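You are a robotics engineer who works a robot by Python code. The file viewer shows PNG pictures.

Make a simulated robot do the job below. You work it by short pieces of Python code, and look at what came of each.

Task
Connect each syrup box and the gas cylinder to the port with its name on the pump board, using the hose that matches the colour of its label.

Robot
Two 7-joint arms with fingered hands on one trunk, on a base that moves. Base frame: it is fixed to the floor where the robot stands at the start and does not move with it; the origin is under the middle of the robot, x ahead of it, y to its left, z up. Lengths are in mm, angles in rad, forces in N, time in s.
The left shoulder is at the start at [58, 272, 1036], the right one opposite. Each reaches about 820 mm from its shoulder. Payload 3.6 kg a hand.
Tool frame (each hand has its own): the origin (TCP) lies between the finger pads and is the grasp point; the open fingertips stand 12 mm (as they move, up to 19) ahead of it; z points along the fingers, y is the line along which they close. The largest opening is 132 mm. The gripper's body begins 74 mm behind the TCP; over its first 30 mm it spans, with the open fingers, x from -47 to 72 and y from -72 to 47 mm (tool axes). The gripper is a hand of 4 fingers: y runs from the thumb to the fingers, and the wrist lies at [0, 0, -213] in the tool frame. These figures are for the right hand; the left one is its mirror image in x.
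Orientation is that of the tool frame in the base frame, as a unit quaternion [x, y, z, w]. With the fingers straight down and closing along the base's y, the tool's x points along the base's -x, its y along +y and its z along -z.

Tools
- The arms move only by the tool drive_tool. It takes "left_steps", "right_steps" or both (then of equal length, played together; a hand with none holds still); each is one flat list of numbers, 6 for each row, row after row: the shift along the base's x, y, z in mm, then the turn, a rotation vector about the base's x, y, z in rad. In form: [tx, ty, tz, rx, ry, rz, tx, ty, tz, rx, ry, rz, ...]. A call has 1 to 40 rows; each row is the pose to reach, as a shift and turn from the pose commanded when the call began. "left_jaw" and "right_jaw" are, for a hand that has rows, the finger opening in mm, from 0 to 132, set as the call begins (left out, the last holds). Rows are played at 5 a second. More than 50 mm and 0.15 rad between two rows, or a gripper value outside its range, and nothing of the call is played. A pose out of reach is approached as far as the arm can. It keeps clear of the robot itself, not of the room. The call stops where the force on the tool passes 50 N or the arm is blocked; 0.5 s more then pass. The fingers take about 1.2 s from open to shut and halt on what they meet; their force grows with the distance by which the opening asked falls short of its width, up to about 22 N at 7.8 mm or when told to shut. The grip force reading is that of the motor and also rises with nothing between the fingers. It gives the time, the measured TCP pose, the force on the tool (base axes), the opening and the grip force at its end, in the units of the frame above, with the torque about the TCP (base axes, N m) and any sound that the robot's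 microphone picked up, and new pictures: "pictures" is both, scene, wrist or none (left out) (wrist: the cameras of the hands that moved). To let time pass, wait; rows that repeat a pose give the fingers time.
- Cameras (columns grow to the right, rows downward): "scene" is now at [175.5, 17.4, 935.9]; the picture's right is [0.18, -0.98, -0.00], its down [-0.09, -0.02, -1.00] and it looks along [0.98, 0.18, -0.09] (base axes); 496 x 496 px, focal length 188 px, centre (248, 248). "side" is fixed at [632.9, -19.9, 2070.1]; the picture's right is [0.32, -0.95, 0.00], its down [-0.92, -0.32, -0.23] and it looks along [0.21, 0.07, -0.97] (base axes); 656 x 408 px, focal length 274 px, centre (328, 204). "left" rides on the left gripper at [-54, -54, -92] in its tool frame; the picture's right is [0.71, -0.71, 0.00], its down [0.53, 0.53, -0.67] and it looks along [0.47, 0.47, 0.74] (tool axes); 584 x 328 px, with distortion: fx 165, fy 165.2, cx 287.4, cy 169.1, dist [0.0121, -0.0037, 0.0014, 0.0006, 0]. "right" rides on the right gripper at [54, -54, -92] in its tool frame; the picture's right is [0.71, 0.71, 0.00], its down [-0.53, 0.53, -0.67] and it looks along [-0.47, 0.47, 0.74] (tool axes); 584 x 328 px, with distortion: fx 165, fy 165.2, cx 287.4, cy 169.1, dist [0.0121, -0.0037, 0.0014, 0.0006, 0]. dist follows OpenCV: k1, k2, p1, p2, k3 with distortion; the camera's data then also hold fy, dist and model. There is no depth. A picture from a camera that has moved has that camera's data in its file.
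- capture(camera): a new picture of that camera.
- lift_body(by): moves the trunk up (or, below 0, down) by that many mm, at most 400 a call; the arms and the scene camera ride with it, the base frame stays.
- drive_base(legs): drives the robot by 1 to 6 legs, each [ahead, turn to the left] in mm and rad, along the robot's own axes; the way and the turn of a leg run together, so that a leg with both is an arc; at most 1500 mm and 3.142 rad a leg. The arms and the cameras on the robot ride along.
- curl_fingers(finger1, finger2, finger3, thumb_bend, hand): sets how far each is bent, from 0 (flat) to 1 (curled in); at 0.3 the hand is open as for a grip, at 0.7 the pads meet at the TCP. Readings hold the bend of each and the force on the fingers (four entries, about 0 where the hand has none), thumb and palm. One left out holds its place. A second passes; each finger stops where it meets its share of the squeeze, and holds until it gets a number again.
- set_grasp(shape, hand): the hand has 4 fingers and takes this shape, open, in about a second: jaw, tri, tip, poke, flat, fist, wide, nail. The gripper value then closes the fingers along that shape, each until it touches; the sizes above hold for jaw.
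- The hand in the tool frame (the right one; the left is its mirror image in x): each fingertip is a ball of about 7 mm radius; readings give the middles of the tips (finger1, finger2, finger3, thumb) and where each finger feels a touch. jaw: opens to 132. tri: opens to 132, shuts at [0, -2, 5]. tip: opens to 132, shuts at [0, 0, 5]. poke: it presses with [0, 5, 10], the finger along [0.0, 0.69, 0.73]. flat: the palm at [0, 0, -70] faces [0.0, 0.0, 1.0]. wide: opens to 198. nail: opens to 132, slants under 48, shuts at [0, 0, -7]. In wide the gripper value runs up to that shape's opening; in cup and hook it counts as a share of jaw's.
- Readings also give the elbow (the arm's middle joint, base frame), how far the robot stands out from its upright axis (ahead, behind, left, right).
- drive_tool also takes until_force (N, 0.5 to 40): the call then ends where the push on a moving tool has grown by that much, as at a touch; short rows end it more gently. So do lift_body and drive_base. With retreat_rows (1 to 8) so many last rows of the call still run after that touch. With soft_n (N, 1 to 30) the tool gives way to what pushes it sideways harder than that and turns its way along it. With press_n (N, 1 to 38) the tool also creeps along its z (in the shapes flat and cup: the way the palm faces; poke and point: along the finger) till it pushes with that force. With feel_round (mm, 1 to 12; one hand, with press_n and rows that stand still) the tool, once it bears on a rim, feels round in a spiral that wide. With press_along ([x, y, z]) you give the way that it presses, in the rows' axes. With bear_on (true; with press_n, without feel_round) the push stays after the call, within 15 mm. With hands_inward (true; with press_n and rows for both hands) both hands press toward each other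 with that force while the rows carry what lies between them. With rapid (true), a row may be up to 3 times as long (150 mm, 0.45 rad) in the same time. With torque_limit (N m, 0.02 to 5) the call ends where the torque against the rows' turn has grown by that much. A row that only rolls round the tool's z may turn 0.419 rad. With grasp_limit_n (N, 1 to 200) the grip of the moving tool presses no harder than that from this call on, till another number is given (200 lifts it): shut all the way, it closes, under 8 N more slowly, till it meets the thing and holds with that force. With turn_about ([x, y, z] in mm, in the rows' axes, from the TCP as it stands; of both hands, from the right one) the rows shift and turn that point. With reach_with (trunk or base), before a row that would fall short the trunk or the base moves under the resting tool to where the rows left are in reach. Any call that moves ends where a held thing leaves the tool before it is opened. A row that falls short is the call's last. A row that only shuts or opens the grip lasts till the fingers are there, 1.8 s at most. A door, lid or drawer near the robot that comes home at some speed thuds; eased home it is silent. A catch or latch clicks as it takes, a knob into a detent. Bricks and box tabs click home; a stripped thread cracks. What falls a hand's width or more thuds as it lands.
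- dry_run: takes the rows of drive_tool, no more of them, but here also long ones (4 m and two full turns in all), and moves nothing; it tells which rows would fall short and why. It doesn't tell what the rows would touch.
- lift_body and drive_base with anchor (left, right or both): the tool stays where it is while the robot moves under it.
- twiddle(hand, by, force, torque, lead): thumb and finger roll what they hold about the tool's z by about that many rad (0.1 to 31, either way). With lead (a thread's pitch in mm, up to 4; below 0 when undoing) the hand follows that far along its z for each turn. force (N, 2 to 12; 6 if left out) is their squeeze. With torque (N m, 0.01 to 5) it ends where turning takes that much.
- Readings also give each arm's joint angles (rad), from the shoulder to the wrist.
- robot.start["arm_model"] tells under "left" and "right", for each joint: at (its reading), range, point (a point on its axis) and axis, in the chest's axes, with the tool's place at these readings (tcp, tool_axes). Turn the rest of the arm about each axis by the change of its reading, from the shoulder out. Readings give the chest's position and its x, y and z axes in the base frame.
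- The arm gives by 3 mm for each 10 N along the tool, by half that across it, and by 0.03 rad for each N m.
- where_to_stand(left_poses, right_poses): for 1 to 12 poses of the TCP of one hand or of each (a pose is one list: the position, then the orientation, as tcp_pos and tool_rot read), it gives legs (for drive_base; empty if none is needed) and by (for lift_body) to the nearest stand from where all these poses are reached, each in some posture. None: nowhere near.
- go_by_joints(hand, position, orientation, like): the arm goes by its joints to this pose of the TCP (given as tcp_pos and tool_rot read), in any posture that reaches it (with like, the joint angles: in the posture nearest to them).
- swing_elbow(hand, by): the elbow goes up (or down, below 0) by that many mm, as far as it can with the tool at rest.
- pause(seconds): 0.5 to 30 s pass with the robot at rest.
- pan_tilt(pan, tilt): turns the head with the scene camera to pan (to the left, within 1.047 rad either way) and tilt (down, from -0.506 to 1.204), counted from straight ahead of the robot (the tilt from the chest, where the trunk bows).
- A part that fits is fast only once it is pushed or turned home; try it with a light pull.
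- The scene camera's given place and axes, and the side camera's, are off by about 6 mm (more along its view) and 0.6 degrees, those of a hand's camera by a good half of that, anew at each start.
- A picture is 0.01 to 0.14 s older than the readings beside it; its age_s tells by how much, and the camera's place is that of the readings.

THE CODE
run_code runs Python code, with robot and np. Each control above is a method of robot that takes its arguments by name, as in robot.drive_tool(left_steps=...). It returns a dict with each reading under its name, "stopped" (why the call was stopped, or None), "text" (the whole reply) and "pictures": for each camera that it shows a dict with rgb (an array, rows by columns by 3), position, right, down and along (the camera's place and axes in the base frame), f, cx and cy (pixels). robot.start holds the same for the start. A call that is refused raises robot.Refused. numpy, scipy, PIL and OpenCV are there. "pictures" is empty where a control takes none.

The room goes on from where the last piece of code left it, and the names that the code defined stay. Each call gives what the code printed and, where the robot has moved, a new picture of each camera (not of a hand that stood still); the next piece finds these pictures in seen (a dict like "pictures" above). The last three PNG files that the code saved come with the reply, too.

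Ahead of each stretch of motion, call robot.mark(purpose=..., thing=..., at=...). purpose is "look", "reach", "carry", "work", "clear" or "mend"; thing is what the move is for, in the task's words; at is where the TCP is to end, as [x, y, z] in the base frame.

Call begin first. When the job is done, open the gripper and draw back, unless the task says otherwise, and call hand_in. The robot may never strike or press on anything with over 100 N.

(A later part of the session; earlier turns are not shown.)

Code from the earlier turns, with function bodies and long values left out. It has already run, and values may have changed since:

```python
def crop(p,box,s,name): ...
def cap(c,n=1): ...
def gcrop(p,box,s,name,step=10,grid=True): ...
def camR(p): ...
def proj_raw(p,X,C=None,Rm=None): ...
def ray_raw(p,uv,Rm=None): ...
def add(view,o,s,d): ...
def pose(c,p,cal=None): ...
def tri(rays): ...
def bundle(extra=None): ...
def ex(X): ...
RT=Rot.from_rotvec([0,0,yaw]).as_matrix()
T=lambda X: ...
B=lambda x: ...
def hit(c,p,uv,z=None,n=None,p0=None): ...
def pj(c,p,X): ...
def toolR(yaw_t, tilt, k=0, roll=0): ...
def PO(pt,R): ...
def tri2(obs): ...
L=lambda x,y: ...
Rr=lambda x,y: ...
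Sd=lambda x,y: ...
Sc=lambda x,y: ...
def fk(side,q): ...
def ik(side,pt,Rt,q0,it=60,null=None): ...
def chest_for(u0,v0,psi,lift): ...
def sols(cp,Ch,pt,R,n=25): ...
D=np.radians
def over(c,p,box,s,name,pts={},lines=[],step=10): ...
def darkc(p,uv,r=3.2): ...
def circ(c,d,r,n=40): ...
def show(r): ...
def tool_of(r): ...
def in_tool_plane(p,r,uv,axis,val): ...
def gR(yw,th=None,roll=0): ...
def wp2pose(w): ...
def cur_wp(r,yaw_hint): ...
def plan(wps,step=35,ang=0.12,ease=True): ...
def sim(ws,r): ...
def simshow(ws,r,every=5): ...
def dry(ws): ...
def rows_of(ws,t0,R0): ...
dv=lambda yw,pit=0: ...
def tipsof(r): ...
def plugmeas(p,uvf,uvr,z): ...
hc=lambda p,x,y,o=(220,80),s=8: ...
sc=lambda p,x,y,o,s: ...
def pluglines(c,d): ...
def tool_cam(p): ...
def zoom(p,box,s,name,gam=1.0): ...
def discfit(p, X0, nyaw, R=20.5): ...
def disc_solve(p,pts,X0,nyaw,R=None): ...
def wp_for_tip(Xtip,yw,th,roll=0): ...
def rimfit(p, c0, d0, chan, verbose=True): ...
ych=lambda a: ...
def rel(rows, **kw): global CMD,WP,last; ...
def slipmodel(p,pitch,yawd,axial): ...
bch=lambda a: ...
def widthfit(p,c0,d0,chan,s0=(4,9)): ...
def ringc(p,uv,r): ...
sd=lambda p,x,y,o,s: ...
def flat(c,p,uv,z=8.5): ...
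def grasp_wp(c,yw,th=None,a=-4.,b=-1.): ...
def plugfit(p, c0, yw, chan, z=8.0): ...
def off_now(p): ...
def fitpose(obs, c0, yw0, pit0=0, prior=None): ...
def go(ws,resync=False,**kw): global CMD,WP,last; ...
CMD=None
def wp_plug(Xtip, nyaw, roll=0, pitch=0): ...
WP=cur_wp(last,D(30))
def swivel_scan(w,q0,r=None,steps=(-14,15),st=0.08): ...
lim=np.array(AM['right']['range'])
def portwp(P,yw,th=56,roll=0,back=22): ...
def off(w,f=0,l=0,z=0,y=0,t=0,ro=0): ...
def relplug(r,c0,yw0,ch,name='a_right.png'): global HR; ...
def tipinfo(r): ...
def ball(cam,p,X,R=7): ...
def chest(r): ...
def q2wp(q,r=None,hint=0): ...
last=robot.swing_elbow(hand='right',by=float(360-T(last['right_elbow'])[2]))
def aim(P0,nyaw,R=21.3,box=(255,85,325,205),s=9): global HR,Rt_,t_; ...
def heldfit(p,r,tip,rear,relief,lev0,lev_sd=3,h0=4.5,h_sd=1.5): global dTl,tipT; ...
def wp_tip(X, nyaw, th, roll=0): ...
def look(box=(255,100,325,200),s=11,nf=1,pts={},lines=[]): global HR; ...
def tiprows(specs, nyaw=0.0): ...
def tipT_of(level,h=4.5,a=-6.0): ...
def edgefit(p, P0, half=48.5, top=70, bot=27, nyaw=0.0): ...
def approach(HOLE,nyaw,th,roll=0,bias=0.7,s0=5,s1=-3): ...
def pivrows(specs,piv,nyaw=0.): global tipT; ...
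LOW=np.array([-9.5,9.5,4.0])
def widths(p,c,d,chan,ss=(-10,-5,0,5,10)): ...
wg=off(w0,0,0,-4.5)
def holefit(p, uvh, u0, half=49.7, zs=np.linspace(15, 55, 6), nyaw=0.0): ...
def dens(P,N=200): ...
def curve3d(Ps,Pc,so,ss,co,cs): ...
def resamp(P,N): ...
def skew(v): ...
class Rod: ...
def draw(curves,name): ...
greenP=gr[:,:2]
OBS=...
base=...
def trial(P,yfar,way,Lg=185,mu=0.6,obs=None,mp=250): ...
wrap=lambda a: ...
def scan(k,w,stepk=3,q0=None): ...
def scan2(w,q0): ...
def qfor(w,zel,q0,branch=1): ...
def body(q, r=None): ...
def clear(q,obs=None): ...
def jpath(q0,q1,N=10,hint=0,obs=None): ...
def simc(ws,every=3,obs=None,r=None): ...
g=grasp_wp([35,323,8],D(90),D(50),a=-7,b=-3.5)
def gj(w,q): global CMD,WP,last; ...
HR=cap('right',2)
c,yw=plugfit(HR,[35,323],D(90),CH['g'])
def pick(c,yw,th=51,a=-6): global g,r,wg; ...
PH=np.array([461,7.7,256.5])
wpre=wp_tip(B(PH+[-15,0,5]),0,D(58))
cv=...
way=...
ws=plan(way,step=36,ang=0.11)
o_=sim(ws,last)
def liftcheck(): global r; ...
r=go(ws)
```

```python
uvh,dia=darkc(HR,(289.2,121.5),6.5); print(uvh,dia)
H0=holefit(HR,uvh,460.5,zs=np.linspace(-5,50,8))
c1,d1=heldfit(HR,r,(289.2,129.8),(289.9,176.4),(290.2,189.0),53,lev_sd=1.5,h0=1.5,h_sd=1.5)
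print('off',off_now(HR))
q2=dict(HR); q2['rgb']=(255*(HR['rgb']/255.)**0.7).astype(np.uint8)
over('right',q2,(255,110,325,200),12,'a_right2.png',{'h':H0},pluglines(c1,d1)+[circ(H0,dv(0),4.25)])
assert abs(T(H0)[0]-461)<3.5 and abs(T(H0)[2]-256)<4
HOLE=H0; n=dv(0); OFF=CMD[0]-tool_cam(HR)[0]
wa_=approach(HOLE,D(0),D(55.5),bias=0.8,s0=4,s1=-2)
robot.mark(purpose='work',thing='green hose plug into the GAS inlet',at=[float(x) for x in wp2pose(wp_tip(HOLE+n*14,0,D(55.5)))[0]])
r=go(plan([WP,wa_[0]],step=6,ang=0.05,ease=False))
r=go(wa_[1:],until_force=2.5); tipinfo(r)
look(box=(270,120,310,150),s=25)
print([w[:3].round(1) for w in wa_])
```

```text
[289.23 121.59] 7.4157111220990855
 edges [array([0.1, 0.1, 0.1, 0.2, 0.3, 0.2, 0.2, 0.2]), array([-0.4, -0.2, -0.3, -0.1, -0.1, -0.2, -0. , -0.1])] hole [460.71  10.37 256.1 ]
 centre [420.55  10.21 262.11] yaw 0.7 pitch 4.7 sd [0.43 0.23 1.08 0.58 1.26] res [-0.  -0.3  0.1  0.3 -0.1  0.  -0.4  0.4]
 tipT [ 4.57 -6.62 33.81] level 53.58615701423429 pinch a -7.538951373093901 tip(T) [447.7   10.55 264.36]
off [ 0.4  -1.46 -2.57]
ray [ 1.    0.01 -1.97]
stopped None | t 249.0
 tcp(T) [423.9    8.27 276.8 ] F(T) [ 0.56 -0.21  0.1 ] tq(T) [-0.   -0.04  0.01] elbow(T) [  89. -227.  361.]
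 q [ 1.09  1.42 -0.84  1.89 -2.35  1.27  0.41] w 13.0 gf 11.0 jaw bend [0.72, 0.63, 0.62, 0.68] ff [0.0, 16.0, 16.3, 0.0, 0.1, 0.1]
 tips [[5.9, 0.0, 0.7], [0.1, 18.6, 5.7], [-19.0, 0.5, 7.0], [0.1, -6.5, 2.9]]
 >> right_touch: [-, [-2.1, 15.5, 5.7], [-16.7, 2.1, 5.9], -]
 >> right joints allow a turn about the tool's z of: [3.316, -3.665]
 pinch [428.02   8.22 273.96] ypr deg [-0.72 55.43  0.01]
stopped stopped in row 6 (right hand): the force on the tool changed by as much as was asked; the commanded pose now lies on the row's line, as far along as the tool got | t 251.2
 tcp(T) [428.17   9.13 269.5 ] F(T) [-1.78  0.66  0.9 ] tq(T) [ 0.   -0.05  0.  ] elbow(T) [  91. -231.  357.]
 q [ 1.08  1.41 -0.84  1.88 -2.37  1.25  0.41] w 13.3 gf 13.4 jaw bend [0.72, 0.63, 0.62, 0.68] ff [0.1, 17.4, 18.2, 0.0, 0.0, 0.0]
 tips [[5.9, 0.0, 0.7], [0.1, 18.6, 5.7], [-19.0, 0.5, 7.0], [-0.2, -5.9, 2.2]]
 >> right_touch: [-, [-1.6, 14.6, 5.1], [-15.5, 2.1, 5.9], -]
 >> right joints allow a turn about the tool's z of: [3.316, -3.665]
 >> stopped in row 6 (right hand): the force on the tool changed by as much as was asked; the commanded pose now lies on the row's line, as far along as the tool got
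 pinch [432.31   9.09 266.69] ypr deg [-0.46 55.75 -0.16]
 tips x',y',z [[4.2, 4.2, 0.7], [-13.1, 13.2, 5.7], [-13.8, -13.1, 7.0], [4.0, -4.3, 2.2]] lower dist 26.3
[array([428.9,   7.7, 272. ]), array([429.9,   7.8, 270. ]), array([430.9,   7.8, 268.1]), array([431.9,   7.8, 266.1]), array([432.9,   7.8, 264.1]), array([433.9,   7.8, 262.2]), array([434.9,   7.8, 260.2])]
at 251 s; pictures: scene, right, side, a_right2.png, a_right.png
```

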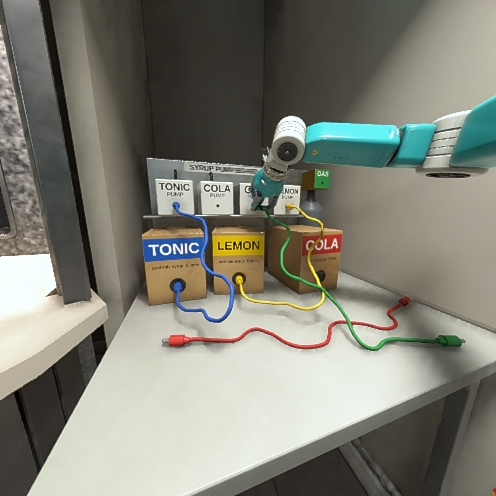

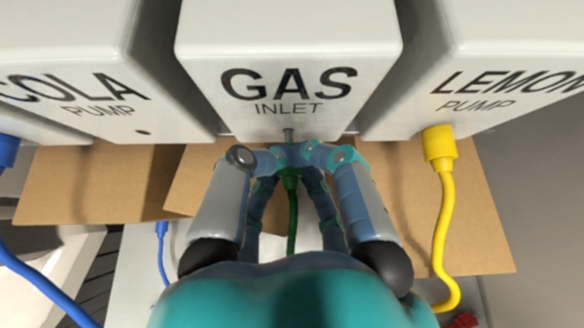

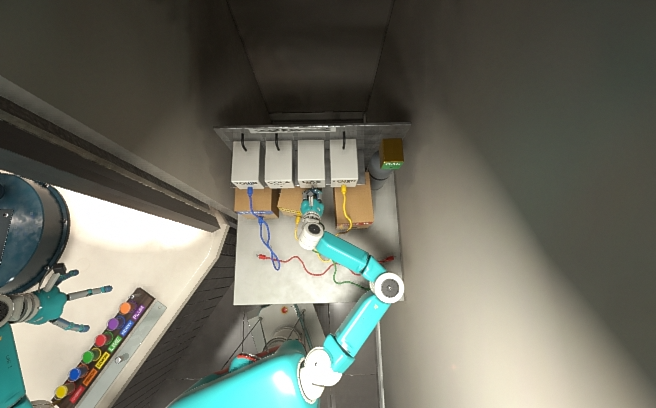

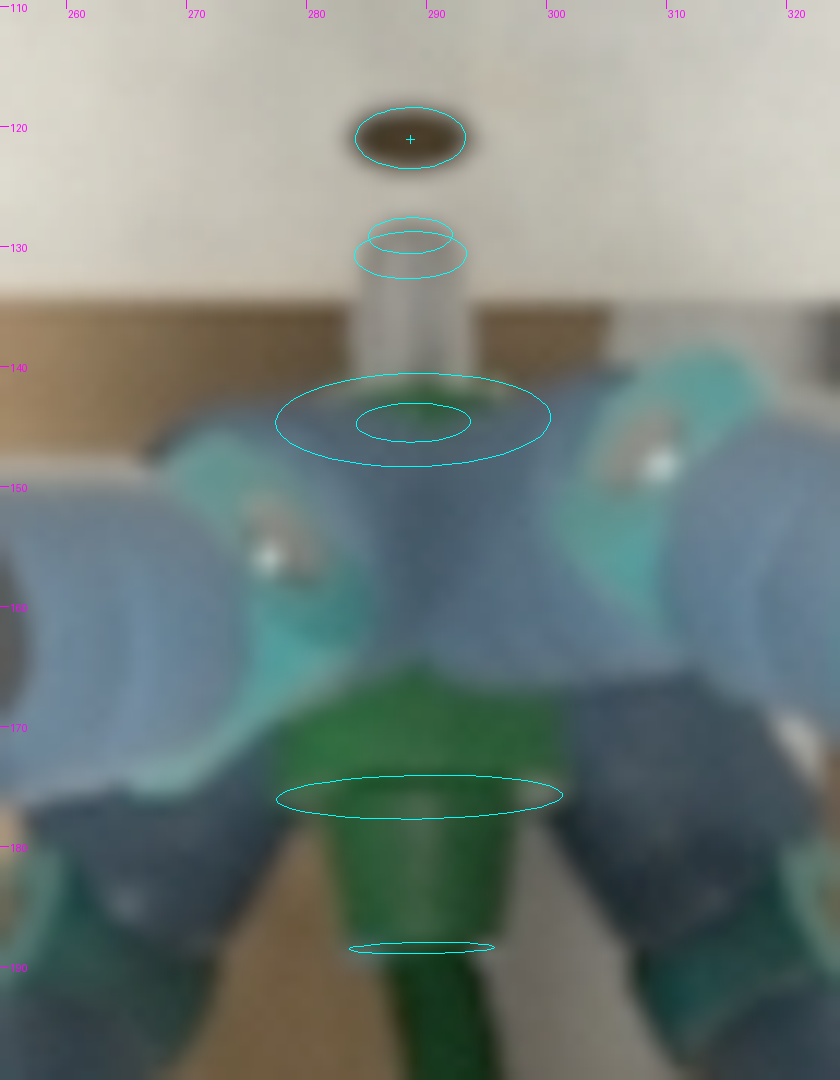

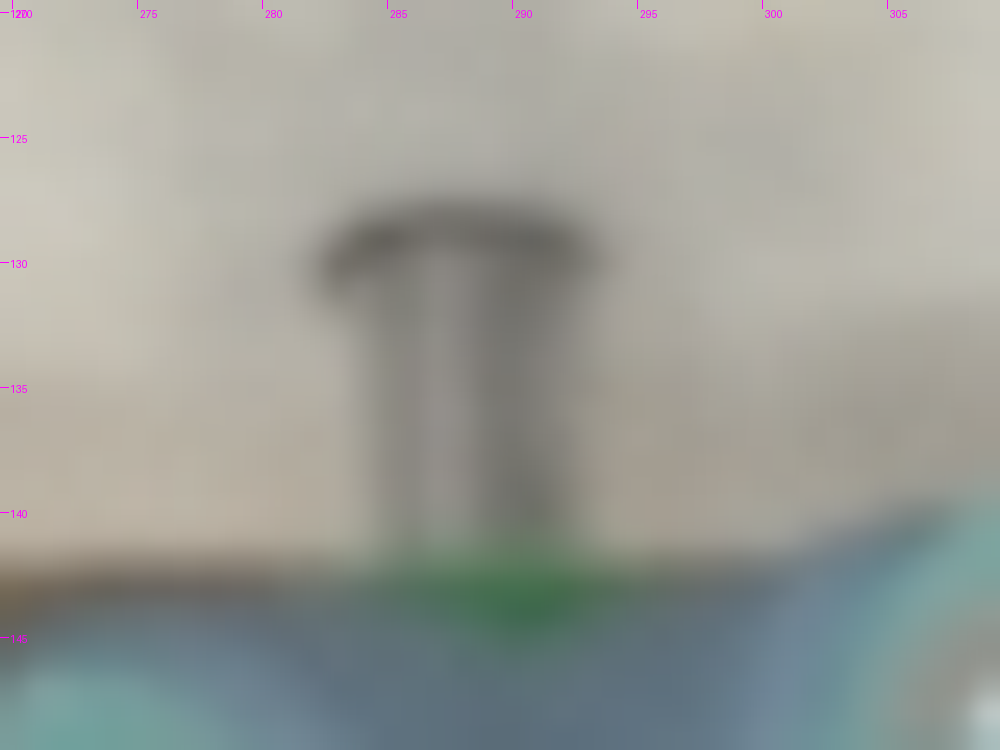

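```python
def pushin(lat=0.,nyaw=0.,lift=1.5,tilt=3):
    global r
    u0=WP[:3].copy(); f_=np.array([np.cos(nyaw),np.sin(nyaw),0])
    r=rel(pivrows([(0.5,lat*.6,lift*.35),(1.5,lat,lift*.7),(2.5,lat,lift*.9)]+[(3,lat,lift)]*3,LOW,nyaw),press_n=8,press_along=[float(v) for v in n]); tipinfo(r)
    adv=(WP[:3]-u0)@f_; print('advance',adv)
    if adv>3:
        r=rel(pivrows([(1.5,0,0.3,0),(3,0,0.7,tilt/3),(4,0,1.1,tilt*2/3),(4.5,0,1.5,tilt)]+[(4.5,0,1.7,tilt)]*6,LOW,nyaw),press_n=16,press_along=[float(v) for v in n],grasp_limit_n=22); tipinfo(r)
    look(box=(260,115,320,200),s=12)
pushin(lat=0.4)
```

```text
stopped None | t 252.9
 tcp(T) [433.46   9.3  270.2 ] F(T) [-3.83  1.75  0.7 ] tq(T) [-0.01 -0.03  0.01] elbow(T) [  95. -223.  354.]
 q [ 1.09  1.4  -0.84  1.85 -2.36  1.25  0.39] w 13.4 gf 15.9 jaw bend [0.72, 0.63, 0.62, 0.68] ff [0.0, 19.2, 20.5, 0.0, 0.1, 0.0]
 tips [[5.9, 0.0, 0.7], [0.1, 18.6, 5.7], [-18.5, -0.6, 5.8], [-0.2, -5.9, 2.2]]
 >> right_mean force: [-3.79, -0.46, 1.13]
 >> right_touch: [-, [-1.1, 15.4, 5.9], [-16.2, 2.9, 6.7], -]
 >> right joints allow a turn about the tool's z of: [3.316, -3.665]
 pinch [437.59   9.25 267.37] ypr [-0.55 55.54 -0.15]
 tips x',y',z [[4.2, 4.2, 0.7], [-13.1, 13.2, 5.7], [-12.7, -13.5, 5.8], [4.0, -4.3, 2.2]] lower dist 26.7
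advance 5.279771693358782
stopped None | t 255.4
 tcp(T) [441.76   8.66 271.8 ] F(T) [-14.82  -0.25  -0.2 ] tq(T) [0.03 0.14 0.02] elbow(T) [  97. -222.  352.]
 q [ 1.08  1.39 -0.85  1.83 -2.42  1.22  0.41] w 13.8 gf 18.9 jaw bend [0.72, 0.63, 0.62, 0.68] ff [0.0, 22.6, 24.2, 0.0, 0.0, 0.0]
 tips [[5.9, 0.0, 0.7], [0.1, 18.6, 5.7], [-18.5, -0.6, 5.8], [0.2, -4.9, 1.5]]
 >> right_mean force: [-11.23, -4.29, -1.11]
 >> right_touch: [-, [-1.6, 15.3, 6.2], [-16.0, 2.1, 7.1], -]
 >> right joints allow a turn about the tool's z of: [3.142, -3.665]
 >> heard: snap
 pinch [446.01   8.63 269.16] ypr [-0.34 58.08 -0.17]
 tips x',y',z [[4.2, 4.2, 0.7], [-13.1, 13.2, 5.7], [-12.7, -13.5, 5.8], [3.6, -3.3, 1.5]] lower dist 26.7
at 255 s; pictures: scene, right, side, a_right.png
```

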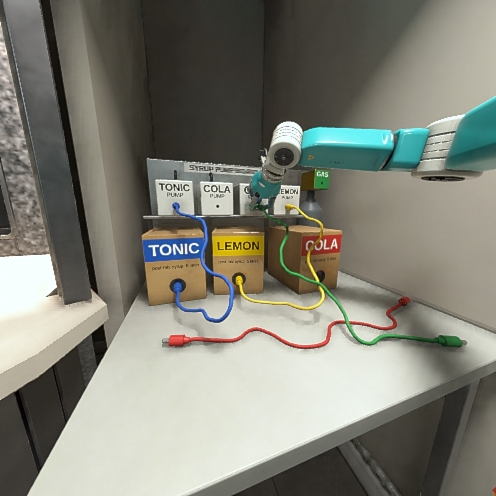

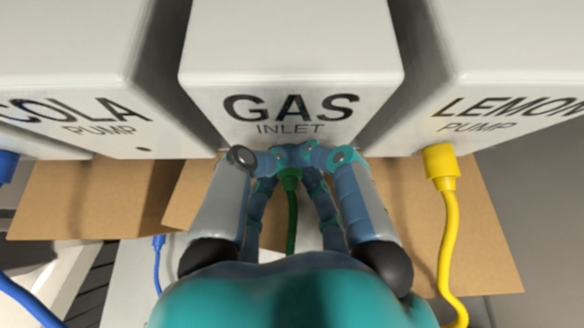

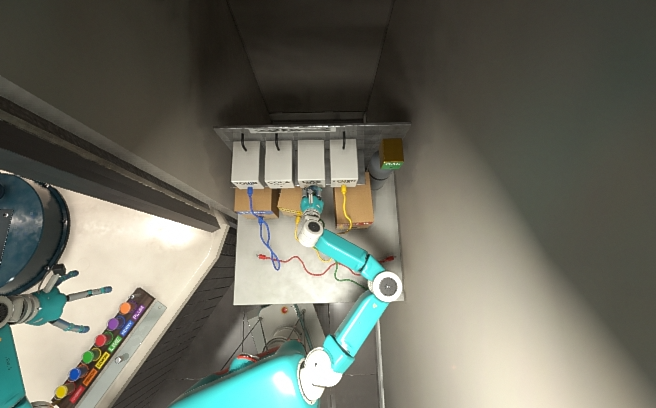

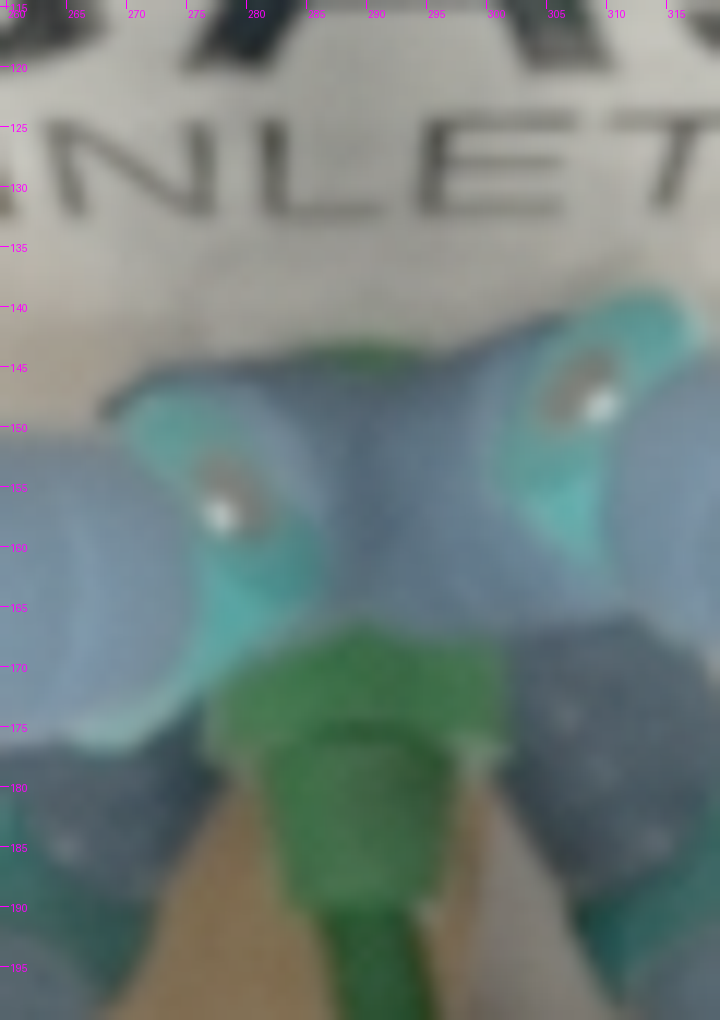

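```python
def pull(F=None,nyaw=0.):
    global r
    F=-(np.array(last['right_contact_force'])@n) if F is None else F
    d_=(F+5.5)/1.85; f_=np.array([np.cos(nyaw),np.sin(nyaw),0])
    r=rel([-f_*d_*k+[0,0,-0.14*d_*k] for k in (0.35,0.7,1,1)])
pull()
SD=cap('side',2); SC=cap('scene',4)
gcrop(SD,(225,175,405,305),7,'a_side.png',10)
gcrop(SC,(240,190,496,380),5,'a_scene.png',20)
gcrop(SC,(400,320,480,365),16,'a_scene2.png',10)
```

```text
stopped None | t 256.8
 tcp(T) [439.12   9.01 271.7 ] F(T) [4.02 1.06 2.1 ] tq(T) [ 0.   -0.05  0.02] elbow(T) [  96. -230.  354.]
 q [ 1.06  1.4  -0.84  1.86 -2.44  1.22  0.43] w 12.6 gf 17.4 jaw bend [0.72, 0.63, 0.62, 0.68] ff [0.1, 21.0, 23.3, 0.1, 0.0, 0.1]
 tips [[5.9, 0.0, 0.7], [0.1, 18.6, 5.7], [-18.5, -0.6, 5.8], [-0.2, -6.1, 2.0]]
 >> right_touch: [-, [-1.5, 14.5, 6.4], [-16.0, 1.3, 6.5], -]
 >> right joints allow a turn about the tool's z of: [3.142, -3.665]
 pinch [443.39   8.98 269.11] ypr [-0.34 58.79 -0.02]
at 257 s; pictures: scene, side, a_side.png, a_scene.png, a_scene2.png
```

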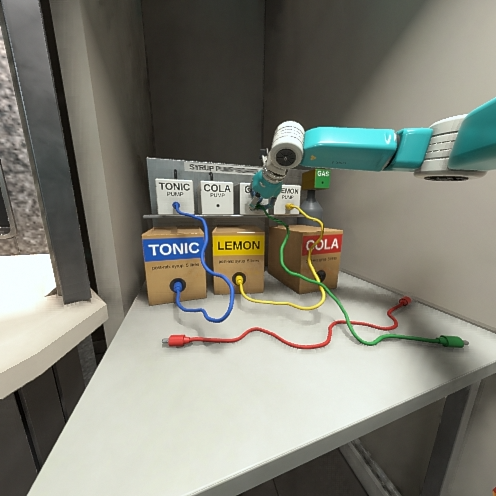

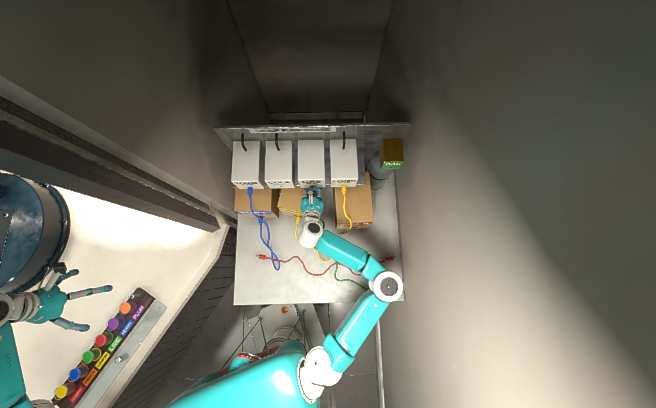

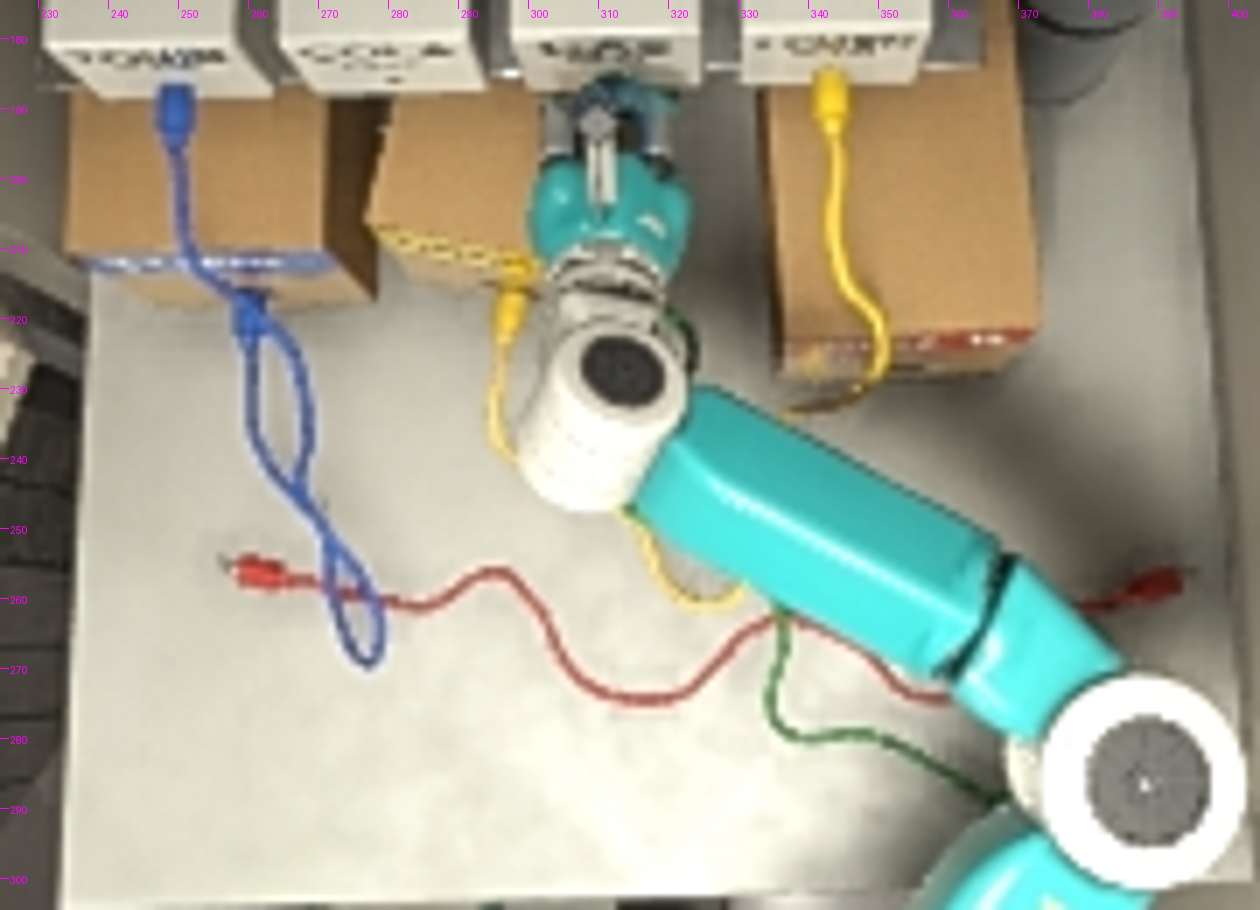

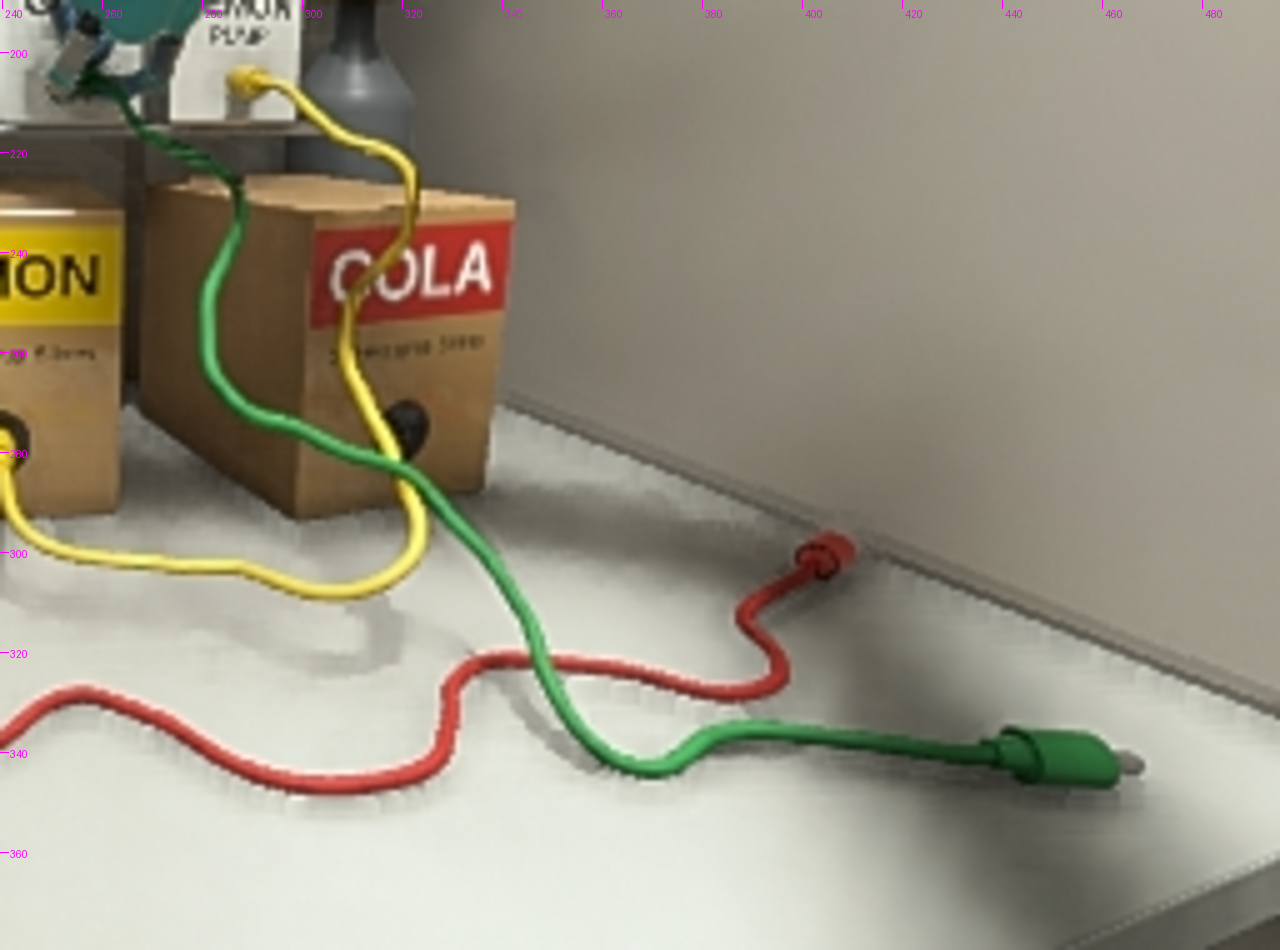

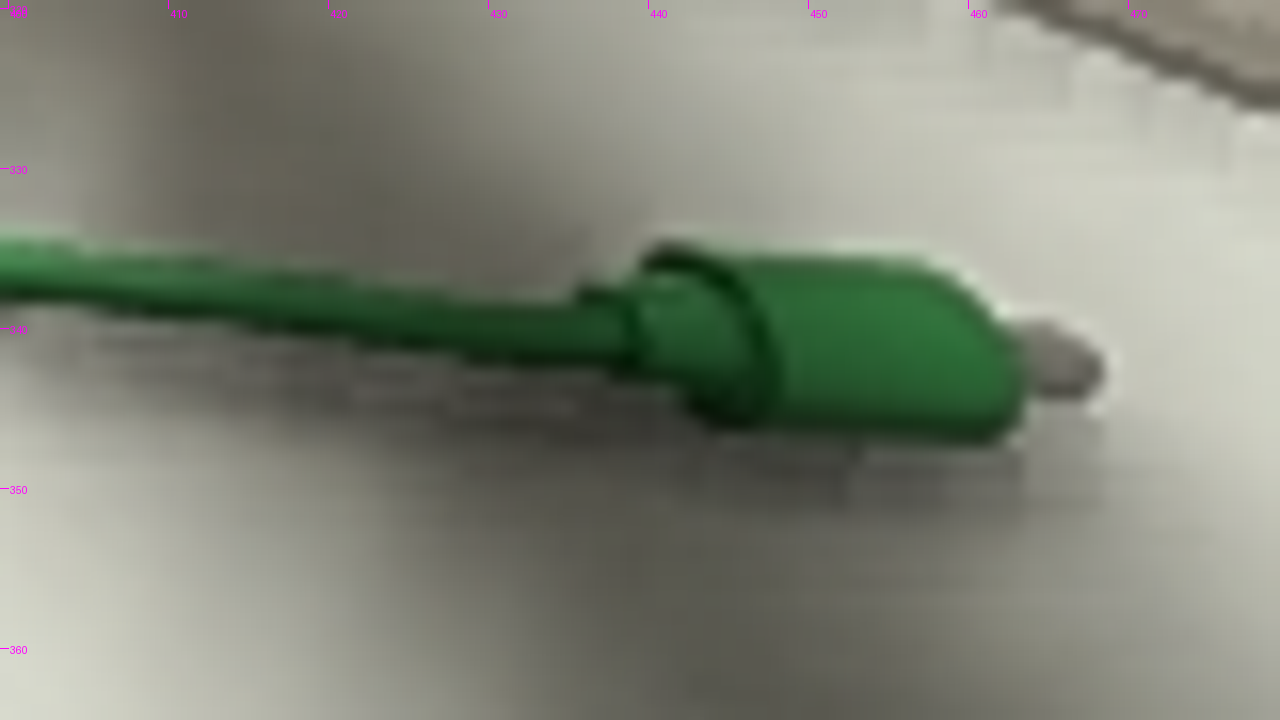

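```python
o=(400,320);s=16
cG,dG=fitpose([(*sc(SC,712,335,o,s),-13.25,0.5),(*sc(SC,1078,365,o,s),27.25,0.5),(*sc(SC,610,335,o,s),-23.25,0.5),(*sc(SC,962,350,o,s),13.25,0.7)],[50,-250,8],D(-115),0,prior=lambda x:[(x[2]-8)/0.2,x[4]/0.02])
for x,y in [(1000,805),(930,762),(865,735),(805,738),(772,700)]: print(flat(*sd(SD,x,y,(225,175),7),z=3).round())
cG=T(cG); yG=np.arctan2(*(dG@RT)[[1,0]])
GOBS=resamp(np.array([[423,8,256],[350,0,225],[300,-30,190],[240,-20,130],[200,-70,85],[140,-80,30],[100,-95,5],[95,-150,3]]),100)[0]
OBS2=np.vstack([OBS,GOBS])
g=grasp_wp(cG,yG,D(51),a=-7,b=-3.5); hov=off(g,-9,0,30)
w0=WP.copy(); w0[0]-=3
way=[off(w0,-11,0,1),np.array([398,2,308,D(-3),D(55),0]),np.array([300,-90,325,D(-35),D(48),0]),np.array([175,-200,265,D(-78),D(46),0]),np.array([85,-240,135,D(-108),D(49),0]),hov]
ws=plan(way,step=45,ang=0.13); o_=simc(ws,2,OBS2)
```

```text
centre [  46.52 -239.26    8.  ] yaw -113.2 pitch -0.1 sd [0.5  1.14 0.2  1.17 0.93] res [-0.6  0.4  0.6 -0.4  0.7 -0.3 -0.9  0.3 -0.  -0.1]
[  50. -220.    3.]
[  77. -177.    3.]
[  95. -136.    3.]
[ 94. -98.   3.]
[118. -78.   3.]
0 [419.   8. 284.] [ 1.08  1.45 -0.82  1.94 -2.37  1.28  0.44] err0.000 el [  87. -235.  364.] {'hose': -1, 'box': 15, 'wall': 92, 'table': 280}
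2 [362. -22. 318.] [ 1.17  1.53 -0.76  2.06 -2.19  1.58  0.55] err0.000 el [  73. -244.  391.] {'hose': 59, 'box': 72, 'wall': 83, 'table': 296}
4 [325. -64. 324.] [ 1.19  1.58 -0.75  2.11 -2.12  1.8   0.72] err0.000 el [  63. -251.  402.] {'hose': 63, 'box': 109, 'wall': 76, 'table': 299}
6 [ 285. -104.  324.] [ 1.19  1.64 -0.74  2.17 -2.04  1.97  0.92] err0.000 el [  49. -260.  410.] {'hose': 76, 'box': 118, 'wall': 67, 'table': 302}
7 [ 264. -125.  318.] [ 1.24  1.7  -0.82  2.2  -1.98  2.01  1.04] err0.003 el [  36. -267.  421.] {'hose': 87, 'box': 120, 'wall': 60, 'table': 306}
8 [ 243. -145.  309.] [ 1.34  1.76 -0.99  2.23 -1.92  2.01  1.17] err0.017 el [  21. -273.  432.] {'hose': 100, 'box': 121, 'wall': 54, 'table': 311}
9 [ 222. -164.  298.] [ 1.43  1.81 -1.14  2.26 -1.88  2.01  1.29] err0.033 el [   8. -279.  439.] {'hose': 110, 'box': 122, 'wall': 48, 'table': 307}
10 [ 201. -182.  284.] [ 1.5   1.85 -1.27  2.29 -1.85  2.01  1.41] err0.051 el [  -3. -284.  441.] {'hose': 120, 'box': 125, 'wall': 43, 'table': 293}
11 [ 180. -197.  269.] [ 1.53  1.89 -1.36  2.31 -1.81  2.01  1.54] err0.069 el [ -11. -289.  441.] {'hose': 128, 'box': 130, 'wall': 38, 'table': 277}
12 [ 159. -209.  251.] [ 1.52  1.91 -1.43  2.33 -1.78  2.01  1.67] err0.078 el [ -17. -292.  440.] {'hose': 132, 'box': 135, 'wall': 35, 'table': 258}
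13 [ 140. -221.  227.] [ 1.48  1.92 -1.49  2.34 -1.77  2.01  1.81] err0.060 el [ -20. -294.  437.] {'hose': 134, 'box': 144, 'wall': 33, 'table': 233}
14 [ 120. -231.  197.] [ 1.42  1.92 -1.55  2.34 -1.76  2.01  1.96] err0.014 el [ -19. -295.  433.] {'hose': 132, 'box': 153, 'wall': 32, 'table': 205}
16 [  78. -240.  121.] [ 1.26  1.84 -1.7   2.32 -1.78  1.88  2.25] err0.000 el [   0. -291.  416.] {'hose': 106, 'box': 159, 'wall': 36, 'table': 128}
18 [  53. -235.   56.] [ 1.13  1.7  -1.79  2.28 -1.83  1.76  2.45] err0.000 el [  32. -279.  385.] {'hose': 50, 'box': 159, 'wall': 48, 'table': 61}
19 [  49. -233.   46.] [ 1.11  1.67 -1.8   2.27 -1.84  1.75  2.48] err0.000 el [  38. -276.  379.] {'hose': 41, 'box': 161, 'wall': 51, 'table': 51}
at 257 s; pictures: none, as the robot has not moved
```

```python
way=[off(w0,-11,0,1),np.array([398,2,305,D(-2),D(56),0]),np.array([300,-95,305,D(-16),D(54),0]),np.array([185,-190,230,D(-46),D(52),0]),np.array([92,-232,125,D(-92),D(51),0]),hov]
ws=plan(way,step=45,ang=0.13); o_=simc(ws,2,OBS2)
fake=dict(last); fake['right_joint angles']=list(o_[-1][0])
tipT,dTl=tipT_of(54,h=2,a=-7.5); OFF=np.zeros(3)
GH=np.array([497,-278,347.]); wpre=wp_tip(B(GH+[-18,0,6]),0,D(56))
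cway=[off(g,0,0,12),np.array([62,-245,90,D(-102),D(51),0]),np.array([150,-262,210,D(-60),D(52),0]),np.array([290,-275,330,D(-20),D(54),0]),np.array([400,-278,372,D(-3),D(56),0]),wpre]
print(); o2=simc(plan(cway,step=36,ang=0.11),2,OBS,r=fake)
```

```text
0 [420.   8. 284.] [ 1.08  1.45 -0.82  1.94 -2.38  1.28  0.44] err0.000 el [  86. -235.  363.] {'hose': -2, 'box': 14, 'wall': 92, 'table': 280}
2 [356. -31. 305.] [ 1.06  1.64 -0.75  2.15 -2.23  1.41  0.56] err0.000 el [  46. -266.  397.] {'hose': 53, 'box': 78, 'wall': 61, 'table': 296}
4 [299. -95. 305.] [ 0.97  1.92 -0.73  2.32 -2.13  1.39  0.74] err0.000 el [ -22. -293.  442.] {'hose': 53, 'box': 95, 'wall': 34, 'table': 306}
6 [ 239. -149.  278.] [ 0.91  2.12 -0.8   2.49 -2.11  1.42  1.  ] err0.000 el [ -71. -296.  474.] {'hose': 91, 'box': 100, 'wall': 31, 'table': 280}
7 [ 214. -170.  257.] [ 0.83  2.16 -0.81  2.51 -2.13  1.45  1.16] err0.053 el [ -80. -293.  484.] {'hose': 109, 'box': 103, 'wall': 34, 'table': 264}
8 [ 192. -186.  236.] [ 0.68  2.18 -0.76  2.51 -2.14  1.5   1.32] err0.108 el [ -78. -288.  492.] {'hose': 119, 'box': 108, 'wall': 39, 'table': 248}
9 [ 173. -197.  219.] [ 0.51  2.17 -0.65  2.51 -2.12  1.56  1.47] err0.123 el [ -66. -283.  494.] {'hose': 126, 'box': 116, 'wall': 44, 'table': 232}
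10 [ 157. -206.  204.] [ 0.35  2.15 -0.54  2.51 -2.09  1.63  1.6 ] err0.108 el [ -53. -280.  490.] {'hose': 129, 'box': 126, 'wall': 47, 'table': 215}
11 [ 142. -215.  189.] [ 0.21  2.09 -0.44  2.51 -2.05  1.71  1.71] err0.072 el [ -40. -282.  476.] {'hose': 132, 'box': 139, 'wall': 45, 'table': 197}
12 [ 129. -222.  174.] [ 0.13  2.   -0.38  2.51 -2.03  1.82  1.8 ] err0.029 el [ -29. -291.  450.] {'hose': 133, 'box': 154, 'wall': 36, 'table': 180}
14 [ 104. -231.  141.] [ 0.18  1.81 -0.47  2.47 -2.    2.01  1.97] err0.005 el [ -16. -305.  392.] {'hose': 117, 'box': 172, 'wall': 22, 'table': 146}
15 [  90. -232.  122.] [ 0.34  1.77 -0.7   2.43 -1.96  2.01  2.1 ] err0.012 el [  -7. -303.  381.] {'hose': 100, 'box': 176, 'wall': 24, 'table': 126}
16 [  76. -233.   98.] [ 0.4   1.72 -0.82  2.39 -1.93  2.01  2.22] err0.005 el [  -0. -302.  365.] {'hose': 80, 'box': 178, 'wall': 25, 'table': 102}
18 [  53. -233.   53.] [ 0.34  1.62 -0.87  2.28 -1.9   1.98  2.38] err0.000 el [   3. -302.  332.] {'hose': 46, 'box': 163, 'wall': 25, 'table': 58}
19 [  49. -233.   46.] [ 0.33  1.61 -0.87  2.26 -1.9   1.97  2.4 ] err0.000 el [   4. -302.  327.] {'hose': 41, 'box': 161, 'wall': 25, 'table': 51}

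0 [  49. -242.   42.] [ 0.3   1.63 -0.89  2.27 -1.95  1.94  2.37] err0.000 el [  -0. -304.  331.] {'hose': 86, 'box': 168, 'wall': 23, 'table': 46}
2 [  67. -246.  102.] [ 0.35  1.8  -0.83  2.42 -1.95  1.93  2.2 ] err0.000 el [ -11. -304.  387.] {'hose': 124, 'box': 189, 'wall': 23, 'table': 106}
4 [  89. -251.  140.] [ 0.38  1.96 -0.79  2.51 -2.    1.84  2.  ] err0.000 el [ -30. -298.  435.] {'hose': 144, 'box': 185, 'wall': 29, 'table': 145}
5 [ 102. -254.  157.] [ 0.36  2.05 -0.76  2.51 -2.04  1.76  1.91] err0.027 el [ -41. -292.  460.] {'hose': 153, 'box': 177, 'wall': 35, 'table': 162}
6 [ 115. -256.  172.] [ 0.32  2.16 -0.72  2.51 -2.07  1.63  1.82] err0.050 el [ -54. -281.  489.] {'hose': 157, 'box': 164, 'wall': 46, 'table': 179}
7 [ 129. -259.  187.] [ 0.28  2.29 -0.7   2.51 -2.09  1.48  1.74] err0.060 el [ -68. -263.  520.] {'hose': 160, 'box': 153, 'wall': 64, 'table': 195}
8 [ 144. -261.  204.] [ 0.28  2.41 -0.72  2.51 -2.13  1.31  1.66] err0.054 el [ -84. -244.  547.] {'hose': 165, 'box': 144, 'wall': 83, 'table': 212}
9 [ 160. -263.  222.] [ 0.31  2.5  -0.76  2.51 -2.16  1.15  1.57] err0.024 el [-103. -229.  565.] {'hose': 170, 'box': 139, 'wall': 91, 'table': 227}
10 [ 178. -266.  240.] [ 0.36  2.57 -0.81  2.49 -2.18  1.02  1.45] err0.000 el [-121. -221.  575.] {'hose': 172, 'box': 133, 'wall': 92, 'table': 243}
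12 [ 218. -270.  278.] [ 0.6   2.57 -0.94  2.38 -2.15  0.85  1.08] err0.000 el [-154. -241.  561.] {'hose': 168, 'box': 120, 'wall': 85, 'table': 280}
14 [ 265. -274.  315.] [ 0.62  2.56 -0.94  2.19 -1.99  0.61  0.72] err0.000 el [-155. -243.  559.] {'hose': 162, 'box': 121, 'wall': 77, 'table': 316}
16 [ 324. -276.  348.] [ 0.54  2.47 -0.86  1.92 -1.6   0.43  0.17] err0.000 el [-128. -250.  551.] {'hose': 160, 'box': 140, 'wall': 69, 'table': 338}
18 [ 390. -278.  371.] [ 0.61  2.21 -0.73  1.6  -1.33  0.55 -0.37] err0.000 el [ -79. -283.  499.] {'hose': 164, 'box': 81, 'wall': 44, 'table': 323}
20 [ 445. -278.  364.] [ 0.63  1.91 -0.52  1.34 -1.46  0.76 -0.55] err0.000 el [ -20. -294.  435.] {'hose': 159, 'box': 27, 'wall': 33, 'table': 304}
21 [ 453. -278.  361.] [ 0.65  1.86 -0.5   1.3  -1.5   0.79 -0.57] err0.000 el [ -11. -294.  423.] {'hose': 157, 'box': 18, 'wall': 33, 'table': 300}
at 257 s; pictures: none, as the robot has not moved
```

```python
def fakeR(dz,q=None):
    f=dict(last); f['chest position']=list(np.array(last['chest position'])+[0,0,dz])
    if q is not None: f['right_joint angles']=list(q)
    return f
def scanz(k,w,dz,stepk=4):
    print(k,dz)
    q0=np.array([1.2,1.2,-1.7,1.9,-2.3,1.2,1.2])
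    for i,q,el in swivel_scan(w,q0,r=fakeR(dz),steps=(-16,16),st=0.08)[::stepk]:
        if (q[:4]>lim[:4,0]).all() and (q[:4]<lim[:4,1]).all() and abs(q[5])<2.0 and el[2]>150:
            s_=np.sign(q[5]); A=np.array([wrap(q[4]+(np.pi if s_<0 else 0)),abs(q[5]),wrap(q[6]+(np.pi if s_<0 else 0))])
            print('   ',q[:4],'A',A,'elbow',el.round())
for dz in (120,200):
    scanz('gR',g,dz); scanz('mid',np.array([170,-270,210,D(-60),D(52),0]),dz); scanz('gas',wpre,dz); scanz('rR',grasp_wp([186,-330,8],D(-76),D(51)),dz)
    scanz('bC',portwp((325,-161,46),4,56,0,14),dz); scanz('bC roll20',portwp((325,-161,46),4,56,20,14),dz); scanz('rL',grasp_wp([145,126,8],D(42),D(51)),dz)
```

```text
gR 120
    [ 1.11  1.23 -2.23  1.88] A [-1.88  1.31  2.62] elbow [ 111. -203.  418.]
    [ 0.58  1.33 -1.5   1.89] A [-2.08  1.64  2.47] elbow [  46. -261.  374.]
    [ 0.16  1.23 -0.93  1.88] A [-2.28  1.88  2.3 ] elbow [ -12. -282.  326.]
mid 120
    [ 1.66  1.93 -2.38  2.38] A [-2.62  1.52  1.69] elbow [ -28. -303.  540.]
    [ 0.97  1.93 -1.65  2.4 ] A [-2.57  1.52  1.7 ] elbow [ -28. -303.  539.]
    [ 0.42  1.93 -1.08  2.4 ] A [-2.53  1.51  1.7 ] elbow [ -28. -303.  539.]
    [-0.13  1.93 -0.5   2.37] A [-2.5   1.51  1.7 ] elbow [ -29. -303.  540.]
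    [-0.7   1.93  0.06  2.33] A [-2.49  1.5   1.7 ] elbow [ -29. -302.  540.]
gas 120
    [ 1.92  1.87 -2.23  1.44] A [-1.57  0.33 -0.37] elbow [  -8. -289.  555.]
    [ 1.24  1.88 -1.51  1.45] A [-1.58  0.37 -0.37] elbow [ -10. -294.  544.]
    [ 0.69  1.87 -0.93  1.44] A [-1.58  0.4  -0.37] elbow [ -12. -297.  535.]
    [ 0.19  1.8  -0.32  1.41] A [-1.65  0.49 -0.38] elbow [ -14. -304.  513.]
    [0.11 1.48 0.17 1.4 ] A [-1.94  0.83 -0.51] elbow [ -10. -308.  426.]
rR 120
    [ 1.18  1.29 -2.41  1.68] A [-2.4   1.09  2.23] elbow [ 104. -214.  439.]
    [ 0.67  1.44 -1.66  1.7 ] A [-2.55  1.29  1.95] elbow [  45. -271.  408.]
    [ 0.23  1.39 -1.05  1.69] A [-2.67  1.41  1.74] elbow [  -2. -294.  371.]
    [-0.1   1.17 -0.49  1.67] A [-2.89  1.53  1.44] elbow [ -61. -299.  312.]
    [-0.21  0.81 -0.03  1.67] A [3.06 1.56 1.03] elbow [-119. -259.  232.]
bC 120
    [ 1.15  1.42 -2.32  1.8 ] A [2.55 0.89 1.98] elbow [  82. -241.  456.]
    [ 0.61  1.52 -1.58  1.81] A [2.6  0.74 1.65] elbow [  29. -285.  425.]
    [ 0.17  1.47 -1.    1.8 ] A [2.7  0.64 1.36] elbow [ -12. -305.  393.]
    [-0.15  1.28 -0.5   1.79] A [2.89 0.55 0.92] elbow [ -62. -313.  343.]
    [-0.27  1.02 -0.16  1.78] A [-3.11  0.52  0.33] elbow [-110. -296.  283.]
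bC roll20 120
    [ 0.9   1.51 -2.04  1.7 ] A [2.14 0.74 2.49] elbow [  51. -269.  443.]
    [ 0.33  1.53 -1.28  1.7 ] A [2.15 0.53 2.26] elbow [   2. -301.  414.]
    [-0.06  1.41 -0.72  1.68] A [2.27 0.35 1.95] elbow [ -43. -316.  377.]
    [-0.23  1.25 -0.39  1.67] A [2.64 0.22 1.41] elbow [ -79. -317.  340.]
    [-0.28  1.14 -0.24  1.67] A [3.13 0.19 0.81] elbow [ -99. -311.  314.]
rL 120
    [ 1.25  0.84 -2.42  2.1 ] A [2.62 1.2  1.6 ] elbow [155. -91. 390.]
    [ 0.78  1.09 -1.8   2.12] A [2.63 0.95 1.1 ] elbow [  89. -198.  338.]
    [ 0.36  1.08 -1.29  2.12] A [2.75 0.8  0.71] elbow [  20. -240.  291.]
    [ 0.02  0.92 -0.84  2.11] A [2.96 0.7  0.22] elbow [ -59. -248.  241.]
    [-0.21  0.66 -0.51  2.1 ] A [-3.05  0.68 -0.35] elbow [-142. -219.  194.]
gR 200
    [ 0.94  1.02 -2.2   1.58] A [-1.85  1.19  2.59] elbow [ 112. -171.  430.]
    [ 0.49  1.12 -1.48  1.59] A [-2.16  1.55  2.42] elbow [  41. -235.  391.]
    [ 0.14  1.02 -0.92  1.58] A [-2.46  1.79  2.2 ] elbow [ -26. -252.  346.]
    [-0.09  0.77 -0.45  1.57] A [-2.86  1.95  1.89] elbow [ -95. -232.  293.]
    [-0.17  0.45 -0.06  1.56] A [2.94 1.96 1.5 ] elbow [-148. -173.  246.]
mid 200
    [ 1.45  1.62 -2.44  2.23] A [-2.69  1.41  2.04] elbow [  51. -262.  595.]
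    [ 0.82  1.71 -1.7   2.25] A [-2.71  1.5   1.86] elbow [  15. -293.  567.]
    [ 0.3   1.69 -1.1   2.24] A [-2.72  1.55  1.75] elbow [  -8. -308.  545.]
    [-0.17  1.55 -0.52  2.22] A [-2.79  1.63  1.56] elbow [ -46. -325.  504.]
    [-0.38  1.17 -0.09  2.21] A [-3.01  1.73  1.14] elbow [-114. -321.  410.]
gas 200
    [ 1.87  1.72 -2.52  1.41] A [-2.87  0.05  1.1 ] elbow [  26. -269.  635.]
    [ 1.73  1.75 -2.33  1.42] A [-2.36  0.08  0.54] elbow [  22. -275.  627.]
    [ 1.24  1.79 -1.75  1.43] A [-1.99  0.16  0.1 ] elbow [  12. -287.  608.]
    [ 0.74  1.79 -1.16  1.43] A [-1.9   0.23 -0.05] elbow [   4. -295.  591.]
    [ 0.27  1.71 -0.55  1.41] A [-1.88  0.35 -0.19] elbow [  -5. -305.  561.]
    [0.06 1.43 0.01 1.39] A [-2.01  0.63 -0.43] elbow [ -16. -309.  484.]
rR 200
    [ 0.98  1.06 -2.4   1.38] A [-2.34  0.96  2.29] elbow [ 112. -179.  443.]
    [ 0.56  1.21 -1.64  1.39] A [-2.59  1.2   1.97] elbow [  49. -244.  418.]
    [ 0.2   1.15 -1.03  1.39] A [-2.8   1.32  1.7 ] elbow [  -8. -267.  381.]
    [-0.05  0.92 -0.47  1.37] A [-3.09  1.38  1.38] elbow [ -70. -258.  327.]
    [-0.13  0.59  0.02  1.37] A [2.84 1.33 1.  ] elbow [-119. -204.  267.]
bC 200
    [ 0.96  1.18 -2.29  1.52] A [2.52 0.94 2.13] elbow [  99. -209.  464.]
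    [ 0.49  1.3  -1.53  1.53] A [2.46 0.73 1.76] elbow [  34. -265.  435.]
    [ 0.12  1.21 -0.95  1.52] A [2.5  0.56 1.41] elbow [ -22. -284.  398.]
    [-0.11  1.02 -0.49  1.51] A [2.69 0.41 0.9 ] elbow [ -77. -279.  351.]
    [-0.19  0.81 -0.19  1.51] A [3.03 0.34 0.29] elbow [-114. -255.  310.]
bC roll20 200
    [ 1.02  1.1  -2.54  1.4 ] A [2.26 1.03 2.81] elbow [ 110. -190.  458.]
    [ 0.7   1.28 -1.94  1.41] A [2.07 0.78 2.6 ] elbow [  60. -247.  449.]
    [ 0.22  1.27 -1.16  1.41] A [1.92 0.49 2.37] elbow [  -6. -283.  415.]
    [-0.08  1.09 -0.58  1.4 ] A [1.86 0.2  2.1 ] elbow [ -66. -287.  368.]
    [-0.16  0.96 -0.34  1.39] A [2.24 0.06 1.55] elbow [ -93. -276.  340.]
    [-0.18  0.93 -0.29  1.39] A [2.78 0.04 0.96] elbow [ -98. -273.  334.]
rL 200
    [ 1.09  0.68 -2.43  1.8 ] A [2.57 1.17 1.72] elbow [138. -66. 408.]
    [ 0.66  0.93 -1.8   1.82] A [2.48 0.87 1.24] elbow [  73. -176.  366.]
    [ 0.28  0.92 -1.28  1.82] A [2.55 0.66 0.82] elbow [  -3. -217.  326.]
    [-0.01  0.77 -0.87  1.81] A [2.78 0.5  0.3 ] elbow [ -80. -220.  288.]
    [-0.18  0.58 -0.58  1.8 ] A [ 3.12  0.45 -0.31] elbow [-144. -196.  259.]
at 257 s; pictures: none, as the robot has not moved
```

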